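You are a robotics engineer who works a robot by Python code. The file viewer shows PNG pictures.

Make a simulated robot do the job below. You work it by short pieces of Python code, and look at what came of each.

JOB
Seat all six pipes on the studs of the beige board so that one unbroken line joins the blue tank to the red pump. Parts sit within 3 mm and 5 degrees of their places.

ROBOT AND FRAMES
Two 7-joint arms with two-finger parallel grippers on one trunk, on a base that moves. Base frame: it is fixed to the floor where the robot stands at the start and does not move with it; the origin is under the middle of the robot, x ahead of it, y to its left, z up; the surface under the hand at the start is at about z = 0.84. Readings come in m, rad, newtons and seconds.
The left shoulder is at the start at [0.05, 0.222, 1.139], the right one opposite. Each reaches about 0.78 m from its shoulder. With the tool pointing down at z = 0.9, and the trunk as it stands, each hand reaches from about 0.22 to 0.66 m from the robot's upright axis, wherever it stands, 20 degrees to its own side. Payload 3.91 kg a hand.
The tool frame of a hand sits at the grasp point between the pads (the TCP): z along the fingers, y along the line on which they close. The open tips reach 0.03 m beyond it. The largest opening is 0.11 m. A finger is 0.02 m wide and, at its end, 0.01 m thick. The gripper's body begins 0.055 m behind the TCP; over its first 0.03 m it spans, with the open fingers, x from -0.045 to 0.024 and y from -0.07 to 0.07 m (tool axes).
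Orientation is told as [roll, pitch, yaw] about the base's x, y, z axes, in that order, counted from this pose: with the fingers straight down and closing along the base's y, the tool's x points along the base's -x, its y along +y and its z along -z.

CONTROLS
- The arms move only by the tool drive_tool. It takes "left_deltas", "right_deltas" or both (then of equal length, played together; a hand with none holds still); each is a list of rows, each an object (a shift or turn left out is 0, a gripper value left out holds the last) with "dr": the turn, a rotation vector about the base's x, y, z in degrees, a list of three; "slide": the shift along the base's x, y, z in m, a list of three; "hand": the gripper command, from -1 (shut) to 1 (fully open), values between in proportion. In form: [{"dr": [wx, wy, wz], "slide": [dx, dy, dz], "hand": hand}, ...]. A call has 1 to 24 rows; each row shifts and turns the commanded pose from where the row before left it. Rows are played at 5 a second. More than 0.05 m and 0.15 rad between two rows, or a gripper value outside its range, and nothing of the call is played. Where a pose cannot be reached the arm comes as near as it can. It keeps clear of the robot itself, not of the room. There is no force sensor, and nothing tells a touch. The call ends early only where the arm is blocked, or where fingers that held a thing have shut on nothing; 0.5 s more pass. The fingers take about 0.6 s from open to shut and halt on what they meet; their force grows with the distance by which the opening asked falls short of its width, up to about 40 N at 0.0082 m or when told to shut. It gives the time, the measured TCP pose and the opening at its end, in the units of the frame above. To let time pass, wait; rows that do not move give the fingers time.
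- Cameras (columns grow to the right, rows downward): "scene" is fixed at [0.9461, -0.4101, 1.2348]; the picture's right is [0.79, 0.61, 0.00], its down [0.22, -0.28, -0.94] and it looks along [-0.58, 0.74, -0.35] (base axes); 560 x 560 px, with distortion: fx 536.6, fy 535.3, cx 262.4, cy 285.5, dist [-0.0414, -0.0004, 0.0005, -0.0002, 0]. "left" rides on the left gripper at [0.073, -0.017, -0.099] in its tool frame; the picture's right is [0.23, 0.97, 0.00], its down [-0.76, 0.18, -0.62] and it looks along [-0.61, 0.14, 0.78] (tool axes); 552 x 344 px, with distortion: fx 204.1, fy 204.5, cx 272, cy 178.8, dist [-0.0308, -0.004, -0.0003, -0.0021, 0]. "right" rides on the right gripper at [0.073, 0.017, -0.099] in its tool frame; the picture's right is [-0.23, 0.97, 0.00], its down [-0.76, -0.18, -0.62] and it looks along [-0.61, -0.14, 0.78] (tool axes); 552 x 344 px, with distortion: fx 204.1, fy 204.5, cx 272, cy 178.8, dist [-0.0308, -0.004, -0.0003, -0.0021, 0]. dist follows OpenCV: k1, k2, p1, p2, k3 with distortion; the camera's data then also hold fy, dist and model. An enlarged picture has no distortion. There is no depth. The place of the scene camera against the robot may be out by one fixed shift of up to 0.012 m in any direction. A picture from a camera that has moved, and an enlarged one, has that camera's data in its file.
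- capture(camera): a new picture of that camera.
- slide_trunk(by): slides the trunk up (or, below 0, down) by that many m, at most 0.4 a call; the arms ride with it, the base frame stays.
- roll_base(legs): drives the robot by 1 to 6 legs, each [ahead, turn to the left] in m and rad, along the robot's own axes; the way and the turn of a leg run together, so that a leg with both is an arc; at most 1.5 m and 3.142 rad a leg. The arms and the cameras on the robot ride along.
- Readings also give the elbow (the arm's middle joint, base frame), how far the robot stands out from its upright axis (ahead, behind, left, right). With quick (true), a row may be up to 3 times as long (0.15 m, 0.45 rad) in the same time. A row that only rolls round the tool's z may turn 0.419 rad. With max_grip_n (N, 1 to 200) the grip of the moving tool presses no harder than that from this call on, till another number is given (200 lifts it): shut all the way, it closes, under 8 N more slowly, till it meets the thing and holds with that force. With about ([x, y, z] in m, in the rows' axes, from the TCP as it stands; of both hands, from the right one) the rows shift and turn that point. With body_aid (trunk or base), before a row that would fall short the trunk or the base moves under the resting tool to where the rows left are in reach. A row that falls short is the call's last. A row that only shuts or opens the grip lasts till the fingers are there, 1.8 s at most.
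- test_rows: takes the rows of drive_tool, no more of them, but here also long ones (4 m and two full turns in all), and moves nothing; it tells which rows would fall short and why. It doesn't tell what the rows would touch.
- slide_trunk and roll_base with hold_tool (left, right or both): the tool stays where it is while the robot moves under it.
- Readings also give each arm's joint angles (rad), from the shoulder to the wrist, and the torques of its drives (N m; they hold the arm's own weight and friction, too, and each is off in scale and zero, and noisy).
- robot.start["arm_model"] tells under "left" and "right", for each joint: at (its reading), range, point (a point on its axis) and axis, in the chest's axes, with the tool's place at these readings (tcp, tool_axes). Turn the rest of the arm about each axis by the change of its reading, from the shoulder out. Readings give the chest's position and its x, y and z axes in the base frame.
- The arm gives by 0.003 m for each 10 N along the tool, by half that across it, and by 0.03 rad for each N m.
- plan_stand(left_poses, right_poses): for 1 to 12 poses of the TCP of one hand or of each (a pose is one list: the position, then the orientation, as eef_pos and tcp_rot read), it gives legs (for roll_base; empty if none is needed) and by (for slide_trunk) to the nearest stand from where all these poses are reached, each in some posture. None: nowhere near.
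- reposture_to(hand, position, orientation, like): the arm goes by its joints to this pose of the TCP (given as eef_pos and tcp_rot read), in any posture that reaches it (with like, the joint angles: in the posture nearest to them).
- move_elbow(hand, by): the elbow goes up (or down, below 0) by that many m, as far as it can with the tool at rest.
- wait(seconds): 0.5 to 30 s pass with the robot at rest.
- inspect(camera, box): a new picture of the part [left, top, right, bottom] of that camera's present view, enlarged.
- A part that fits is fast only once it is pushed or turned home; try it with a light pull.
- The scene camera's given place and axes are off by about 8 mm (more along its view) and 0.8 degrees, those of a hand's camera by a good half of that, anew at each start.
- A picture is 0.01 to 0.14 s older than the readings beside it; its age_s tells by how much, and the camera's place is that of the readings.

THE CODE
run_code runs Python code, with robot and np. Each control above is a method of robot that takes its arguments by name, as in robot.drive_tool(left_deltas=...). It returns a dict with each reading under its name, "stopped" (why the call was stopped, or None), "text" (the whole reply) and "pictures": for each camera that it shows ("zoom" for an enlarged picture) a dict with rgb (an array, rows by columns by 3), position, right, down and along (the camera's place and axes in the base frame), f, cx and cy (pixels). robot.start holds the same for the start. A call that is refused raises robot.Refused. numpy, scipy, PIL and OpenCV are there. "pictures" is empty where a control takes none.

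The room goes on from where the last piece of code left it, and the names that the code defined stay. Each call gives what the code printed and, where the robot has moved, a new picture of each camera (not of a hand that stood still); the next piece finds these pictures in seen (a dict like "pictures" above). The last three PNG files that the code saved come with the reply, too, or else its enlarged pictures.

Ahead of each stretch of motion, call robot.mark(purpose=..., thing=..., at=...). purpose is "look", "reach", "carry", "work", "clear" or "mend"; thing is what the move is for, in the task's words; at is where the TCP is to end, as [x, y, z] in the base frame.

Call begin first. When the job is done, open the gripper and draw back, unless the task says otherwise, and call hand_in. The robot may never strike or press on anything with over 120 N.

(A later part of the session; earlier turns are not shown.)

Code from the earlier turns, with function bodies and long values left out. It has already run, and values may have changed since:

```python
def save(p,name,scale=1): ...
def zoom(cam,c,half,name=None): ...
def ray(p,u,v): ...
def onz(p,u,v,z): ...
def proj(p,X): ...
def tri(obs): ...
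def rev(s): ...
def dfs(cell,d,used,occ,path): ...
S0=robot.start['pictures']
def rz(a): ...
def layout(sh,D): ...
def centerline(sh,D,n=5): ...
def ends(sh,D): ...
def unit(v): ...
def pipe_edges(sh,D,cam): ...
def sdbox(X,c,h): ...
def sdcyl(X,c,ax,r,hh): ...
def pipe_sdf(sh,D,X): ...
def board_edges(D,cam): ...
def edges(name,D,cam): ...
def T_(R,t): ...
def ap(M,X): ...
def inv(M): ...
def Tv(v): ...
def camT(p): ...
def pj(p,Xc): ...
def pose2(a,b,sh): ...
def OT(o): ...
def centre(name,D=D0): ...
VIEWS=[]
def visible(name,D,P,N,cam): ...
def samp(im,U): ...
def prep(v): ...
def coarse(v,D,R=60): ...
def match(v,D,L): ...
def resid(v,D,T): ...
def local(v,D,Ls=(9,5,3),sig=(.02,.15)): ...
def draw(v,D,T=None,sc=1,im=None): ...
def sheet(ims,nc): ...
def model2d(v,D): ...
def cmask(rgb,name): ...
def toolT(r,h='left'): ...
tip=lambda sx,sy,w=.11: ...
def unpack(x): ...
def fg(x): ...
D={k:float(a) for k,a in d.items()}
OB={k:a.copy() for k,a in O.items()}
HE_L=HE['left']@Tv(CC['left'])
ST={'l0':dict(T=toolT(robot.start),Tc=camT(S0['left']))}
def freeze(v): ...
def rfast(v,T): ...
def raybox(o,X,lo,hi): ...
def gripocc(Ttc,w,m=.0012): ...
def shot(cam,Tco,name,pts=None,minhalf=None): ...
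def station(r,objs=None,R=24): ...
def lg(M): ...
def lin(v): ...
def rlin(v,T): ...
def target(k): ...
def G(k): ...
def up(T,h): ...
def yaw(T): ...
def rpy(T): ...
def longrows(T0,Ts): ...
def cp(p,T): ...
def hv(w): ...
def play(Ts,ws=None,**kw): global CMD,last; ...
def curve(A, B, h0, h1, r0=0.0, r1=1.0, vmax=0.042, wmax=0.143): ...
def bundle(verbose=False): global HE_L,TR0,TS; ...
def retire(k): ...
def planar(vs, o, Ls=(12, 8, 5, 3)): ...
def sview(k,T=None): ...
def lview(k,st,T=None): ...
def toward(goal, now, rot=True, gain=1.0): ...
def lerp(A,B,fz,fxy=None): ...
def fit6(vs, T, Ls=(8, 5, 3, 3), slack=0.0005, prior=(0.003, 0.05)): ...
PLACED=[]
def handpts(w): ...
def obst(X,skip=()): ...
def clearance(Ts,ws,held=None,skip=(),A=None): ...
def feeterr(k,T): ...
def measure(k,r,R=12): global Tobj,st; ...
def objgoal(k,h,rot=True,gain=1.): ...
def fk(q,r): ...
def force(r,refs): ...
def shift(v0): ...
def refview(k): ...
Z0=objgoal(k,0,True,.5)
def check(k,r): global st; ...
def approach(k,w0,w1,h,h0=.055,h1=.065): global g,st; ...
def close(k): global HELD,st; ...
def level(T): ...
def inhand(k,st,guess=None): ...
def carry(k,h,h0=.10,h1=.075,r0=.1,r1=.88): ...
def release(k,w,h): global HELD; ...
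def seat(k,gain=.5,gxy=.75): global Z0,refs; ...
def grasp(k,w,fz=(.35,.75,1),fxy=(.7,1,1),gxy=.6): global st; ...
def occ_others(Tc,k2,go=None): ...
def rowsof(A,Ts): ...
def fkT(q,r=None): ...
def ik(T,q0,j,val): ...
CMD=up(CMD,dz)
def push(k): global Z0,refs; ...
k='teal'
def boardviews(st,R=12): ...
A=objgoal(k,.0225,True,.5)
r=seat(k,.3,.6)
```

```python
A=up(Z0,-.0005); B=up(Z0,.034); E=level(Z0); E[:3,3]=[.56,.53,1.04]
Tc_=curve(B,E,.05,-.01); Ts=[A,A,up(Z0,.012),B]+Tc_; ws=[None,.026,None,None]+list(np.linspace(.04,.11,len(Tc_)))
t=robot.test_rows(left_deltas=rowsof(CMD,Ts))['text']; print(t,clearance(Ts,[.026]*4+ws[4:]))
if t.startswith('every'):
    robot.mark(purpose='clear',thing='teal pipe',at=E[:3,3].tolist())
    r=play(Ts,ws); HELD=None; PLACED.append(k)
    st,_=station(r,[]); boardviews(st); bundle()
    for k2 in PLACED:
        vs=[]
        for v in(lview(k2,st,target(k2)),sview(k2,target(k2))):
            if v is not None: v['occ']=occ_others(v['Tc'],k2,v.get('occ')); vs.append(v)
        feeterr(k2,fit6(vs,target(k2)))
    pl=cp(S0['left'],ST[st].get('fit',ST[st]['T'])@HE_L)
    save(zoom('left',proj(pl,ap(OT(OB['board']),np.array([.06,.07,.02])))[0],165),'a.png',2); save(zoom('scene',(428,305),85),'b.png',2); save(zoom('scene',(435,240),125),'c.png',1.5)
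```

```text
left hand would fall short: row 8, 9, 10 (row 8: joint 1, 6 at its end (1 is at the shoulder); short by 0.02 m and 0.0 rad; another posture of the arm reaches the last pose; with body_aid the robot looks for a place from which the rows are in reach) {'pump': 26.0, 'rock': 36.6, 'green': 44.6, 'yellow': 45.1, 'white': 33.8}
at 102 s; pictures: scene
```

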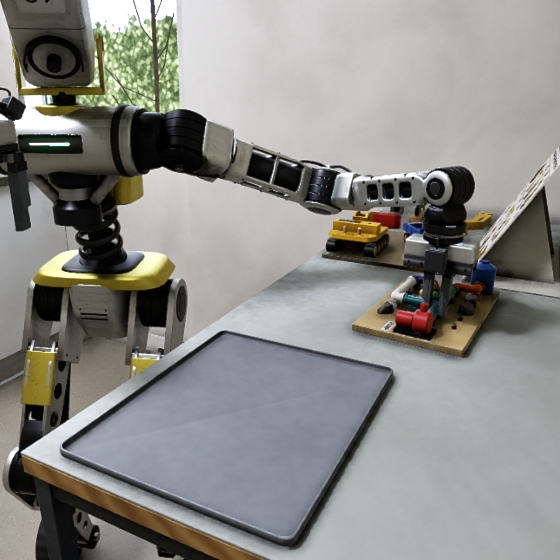

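```python
for p_ in([.58,.45,1.02],[.57,.42,1.02],[.58,.42,1.0],[.56,.38,1.02],[.6,.42,.99]):
    E[:3,3]=p_; Tc_=curve(B,E,.045,-.01); Ts=[A,A,up(Z0,.012),B]+Tc_; ws=[None,.026,None,None]+list(np.linspace(.04,.11,len(Tc_)))
    t=robot.test_rows(left_deltas=rowsof(CMD,Ts))['text']; print(p_,t,clearance(Ts,[.026]*4+ws[4:]))
    if t.startswith('every'): break
if t.startswith('every'):
    robot.mark(purpose='clear',thing='teal pipe',at=E[:3,3].tolist())
    r=play(Ts,ws); HELD=None; PLACED.append(k)
    st,_=station(r,[]); boardviews(st); bundle()
    for k2 in PLACED:
        vs=[]
        for v in(lview(k2,st,target(k2)),sview(k2,target(k2))):
            if v is not None: v['occ']=occ_others(v['Tc'],k2,v.get('occ')); vs.append(v)
        feeterr(k2,fit6(vs,target(k2)))
    pl=cp(S0['left'],ST[st].get('fit',ST[st]['T'])@HE_L)
    save(zoom('left',proj(pl,ap(OT(OB['board']),np.array([.06,.04,.02])))[0],150),'a.png',2); save(zoom('scene',(428,305),85),'b.png',2); save(zoom('scene',(435,240),125),'c.png',1.5)
```

```text
[0.58, 0.45, 1.02] left hand would fall short: row 8 (row 8: joint 1, 6 at its end (1 is at the shoulder); short by 0.023 m and 0.0 rad; another posture of the arm reaches the last pose; with body_aid the robot looks for a place from which the rows are in reach) {'pump': 26.0, 'rock': 36.6, 'green': 44.6, 'yellow': 45.1, 'white': 33.8}
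[0.57, 0.42, 1.02] left hand would fall short: row 8 (row 8: joint 1, 6 at its end (1 is at the shoulder); short by 0.022 m and 0.0 rad; another posture of the arm reaches the last pose; with body_aid the robot looks for a place from which the rows are in reach) {'pump': 26.0, 'rock': 36.6, 'green': 44.6, 'yellow': 45.1, 'white': 33.8}
[0.58, 0.42, 1.0] every row is in reach {'pump': 26.0, 'rock': 36.6, 'green': 44.6, 'yellow': 45.1, 'white': 33.8}
rows 8 t 104.5 stopped None w 0.1098 pos [0.579  0.4239 1.0001] read-cmd mm [-1.   3.9  0.1] mrad [ 0.3455 -2.98   -1.2676]
  q [-1.145, 0.885, 1.627, 1.864, 1.41, -2.012, -0.866] tau [-1.68, 4.21, 5.19, 0.83, 0.02, -0.12, -0.02] chest [0.0075, 0.2195, 1.1387]
  l57 board [ 2. -6.] 0.86 (78, 0.44)
cost 194.1 HE pos [ 73.9668 -11.9729 -99.5761] rot [ 2.6984 -5.0741  3.6681] board [0.5762 0.4267 0.8542 0.0919]
l57 fit-read mm [ 0.2502 -1.1077 -0.2267] [ 0.0595 -1.0429  0.8282]
  fit6 green [(63, 0.93), (49, 0.23)] slack [-0.17 -0.03  0.07] sd [ 0.08  0.23  0.48 10.17  5.64  4.6 ]
  feet err (board axes, mm) [[-0.09, -0.37, 0.27], [-0.22, -0.37, 0.16]] rot deg [ 0.16  0.12 -0.18]
  fit6 orange [(88, 0.19)] slack [-0.01  0.    0.  ] sd [ 2.6   0.67  1.   11.35 19.26 14.07]
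  feet err (board axes, mm) [[-0.27, 0.22, 0.1], [-0.27, 0.17, 0.07]] rot deg [-0.01  0.04 -0.07]
  fit6 purple [(37, 0.22)] slack [0. 0. 0.] sd [ 2.77  0.98  1.   15.55 22.84 35.39]
  feet err (board axes, mm) [[0.02, 0.04, 0.1], [0.02, -0.18, 0.09]] rot deg [-0.73 -0.02  0.32]
  fit6 yellow [(56, 0.22)] slack [-0. -0.  0.] sd [ 2.72  0.85  1.08 25.83  7.92  5.3 ]
  feet err (board axes, mm) [[-0.04, -0.13, 0.11], [0.05, -0.13, 0.09]] rot deg [ 0.03 -0.04  0.13]
  fit6 white [(78, 0.12), (96, 0.16)] slack [ 0.26  0.09 -0.04] sd [0.15 0.09 0.48 6.88 2.9  2.39]
  feet err (board axes, mm) [[-0.12, -0.48, 0.14], [-0.2, -0.48, 0.15], [-0.27, -0.48, 0.17]] rot deg [-0.02  0.28 -0.11]
  fit6 teal [(177, 0.57), (83, 0.2)] slack [0.09 0.13 0.22] sd [0.1  0.16 0.37 4.89 6.94 2.75]
  feet err (board axes, mm) [[0.28, -0.56, 0.17], [0.23, -0.56, -0.04], [0.23, -0.61, -0.1]] rot deg [-0.29 -0.1   0.07]
at 104 s; pictures: scene, left, a.png, b.png, c.png
```

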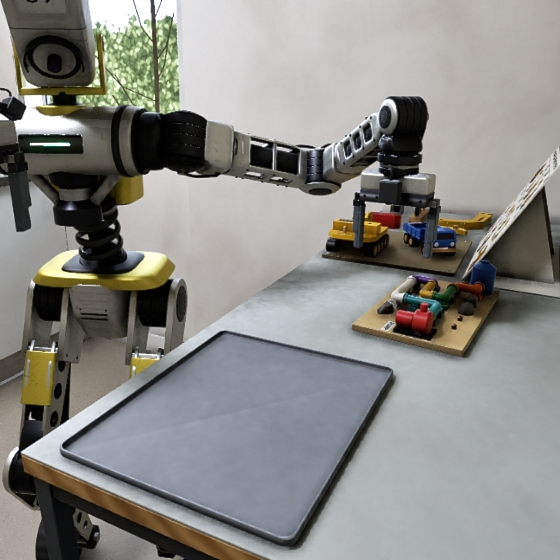

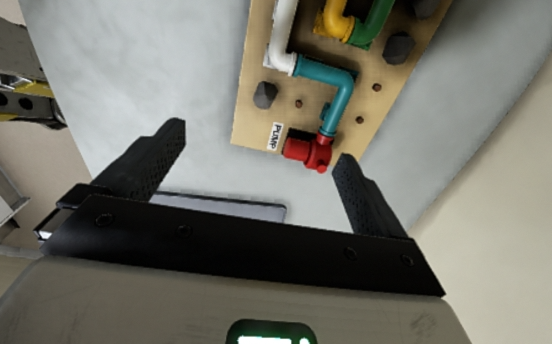

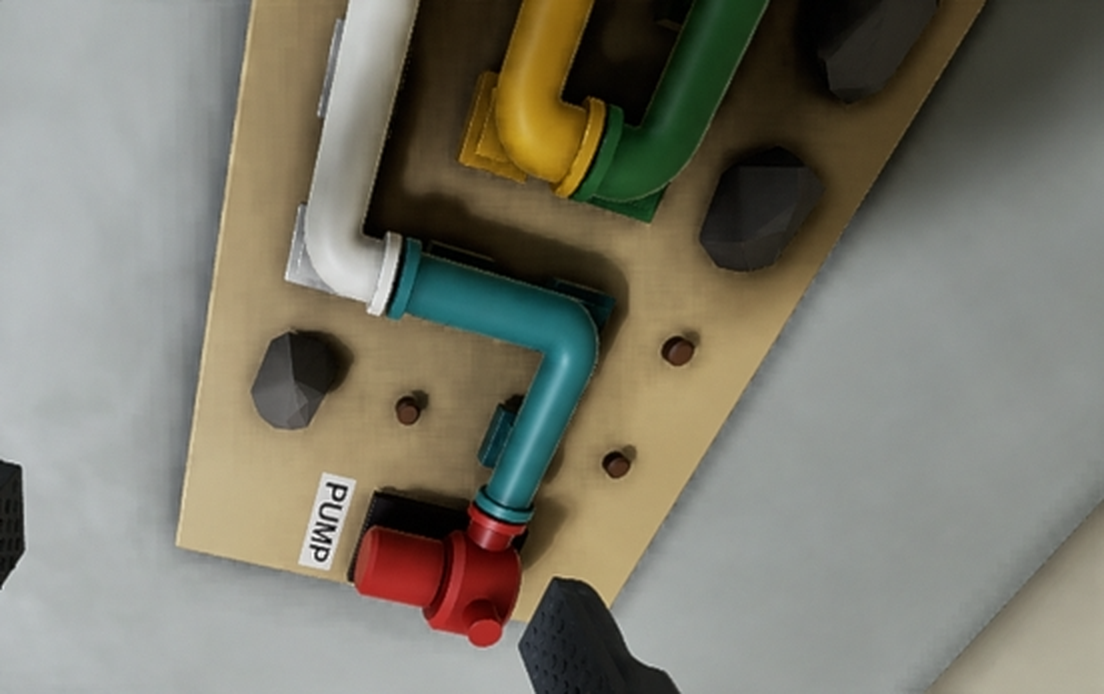

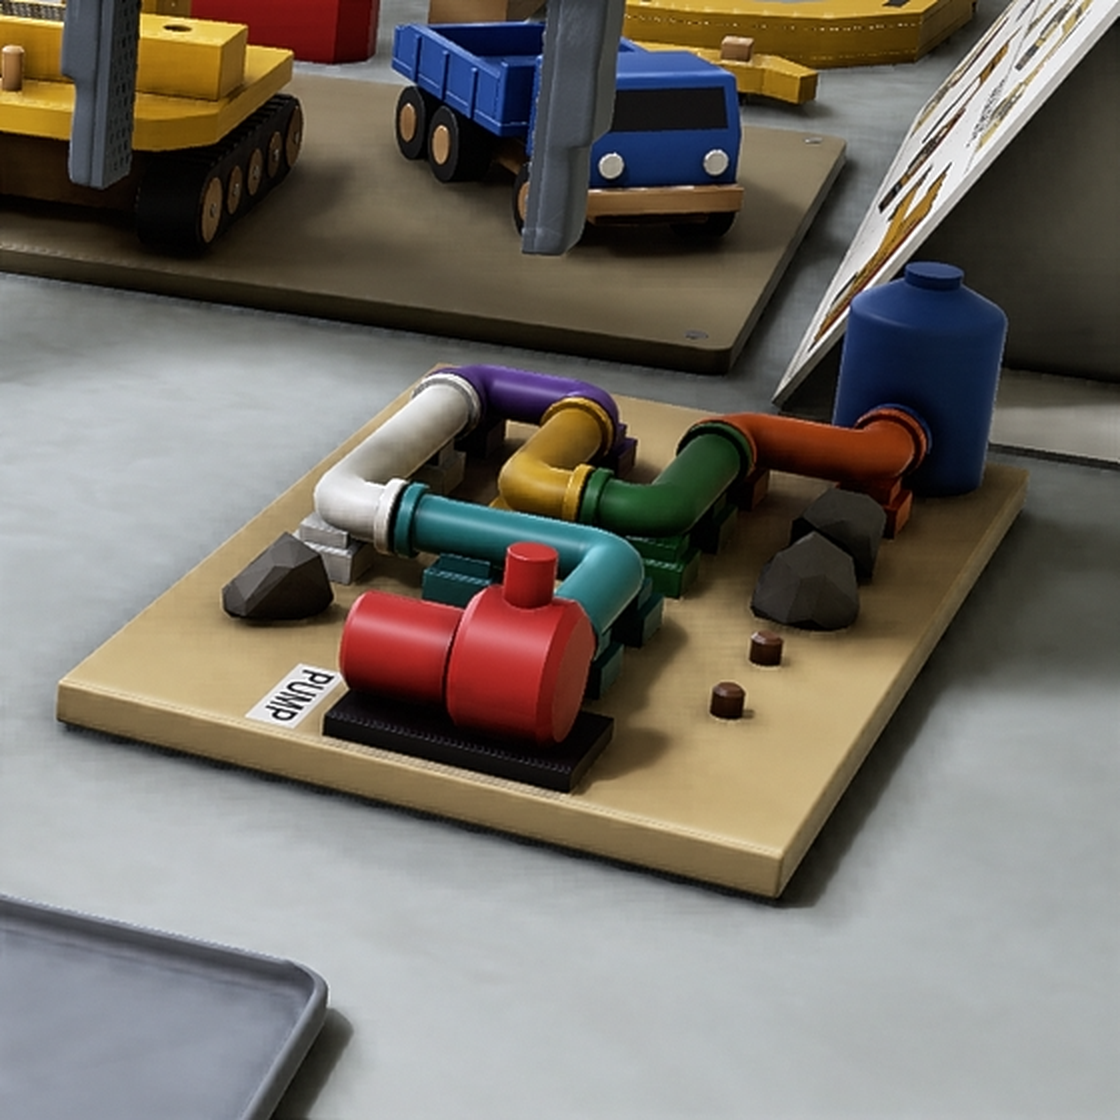

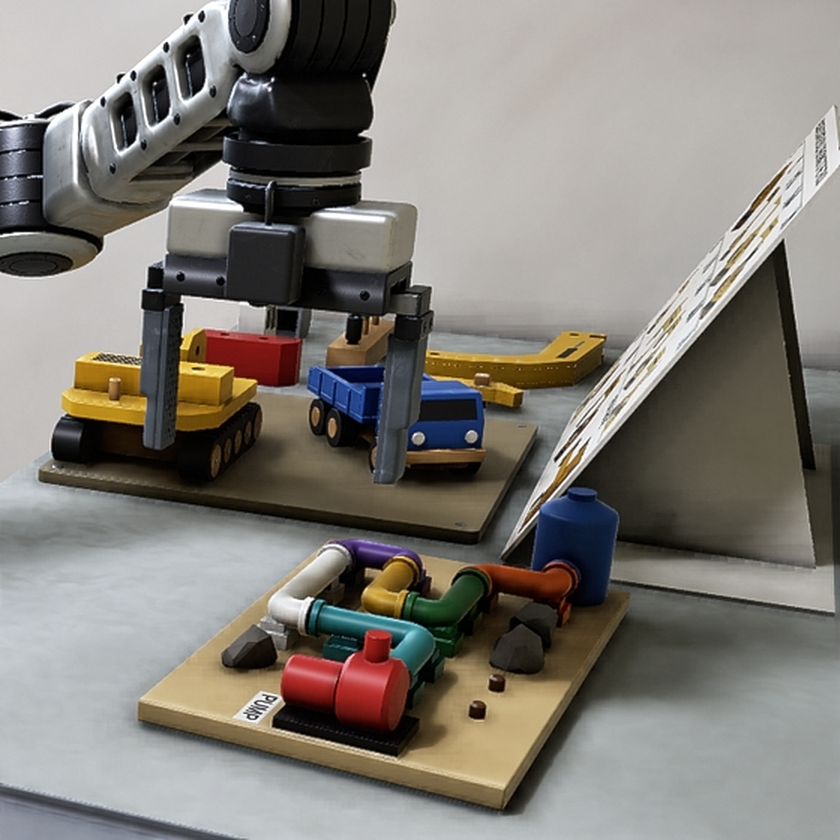

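Request:
hand_in()

```text
Handed in.
```

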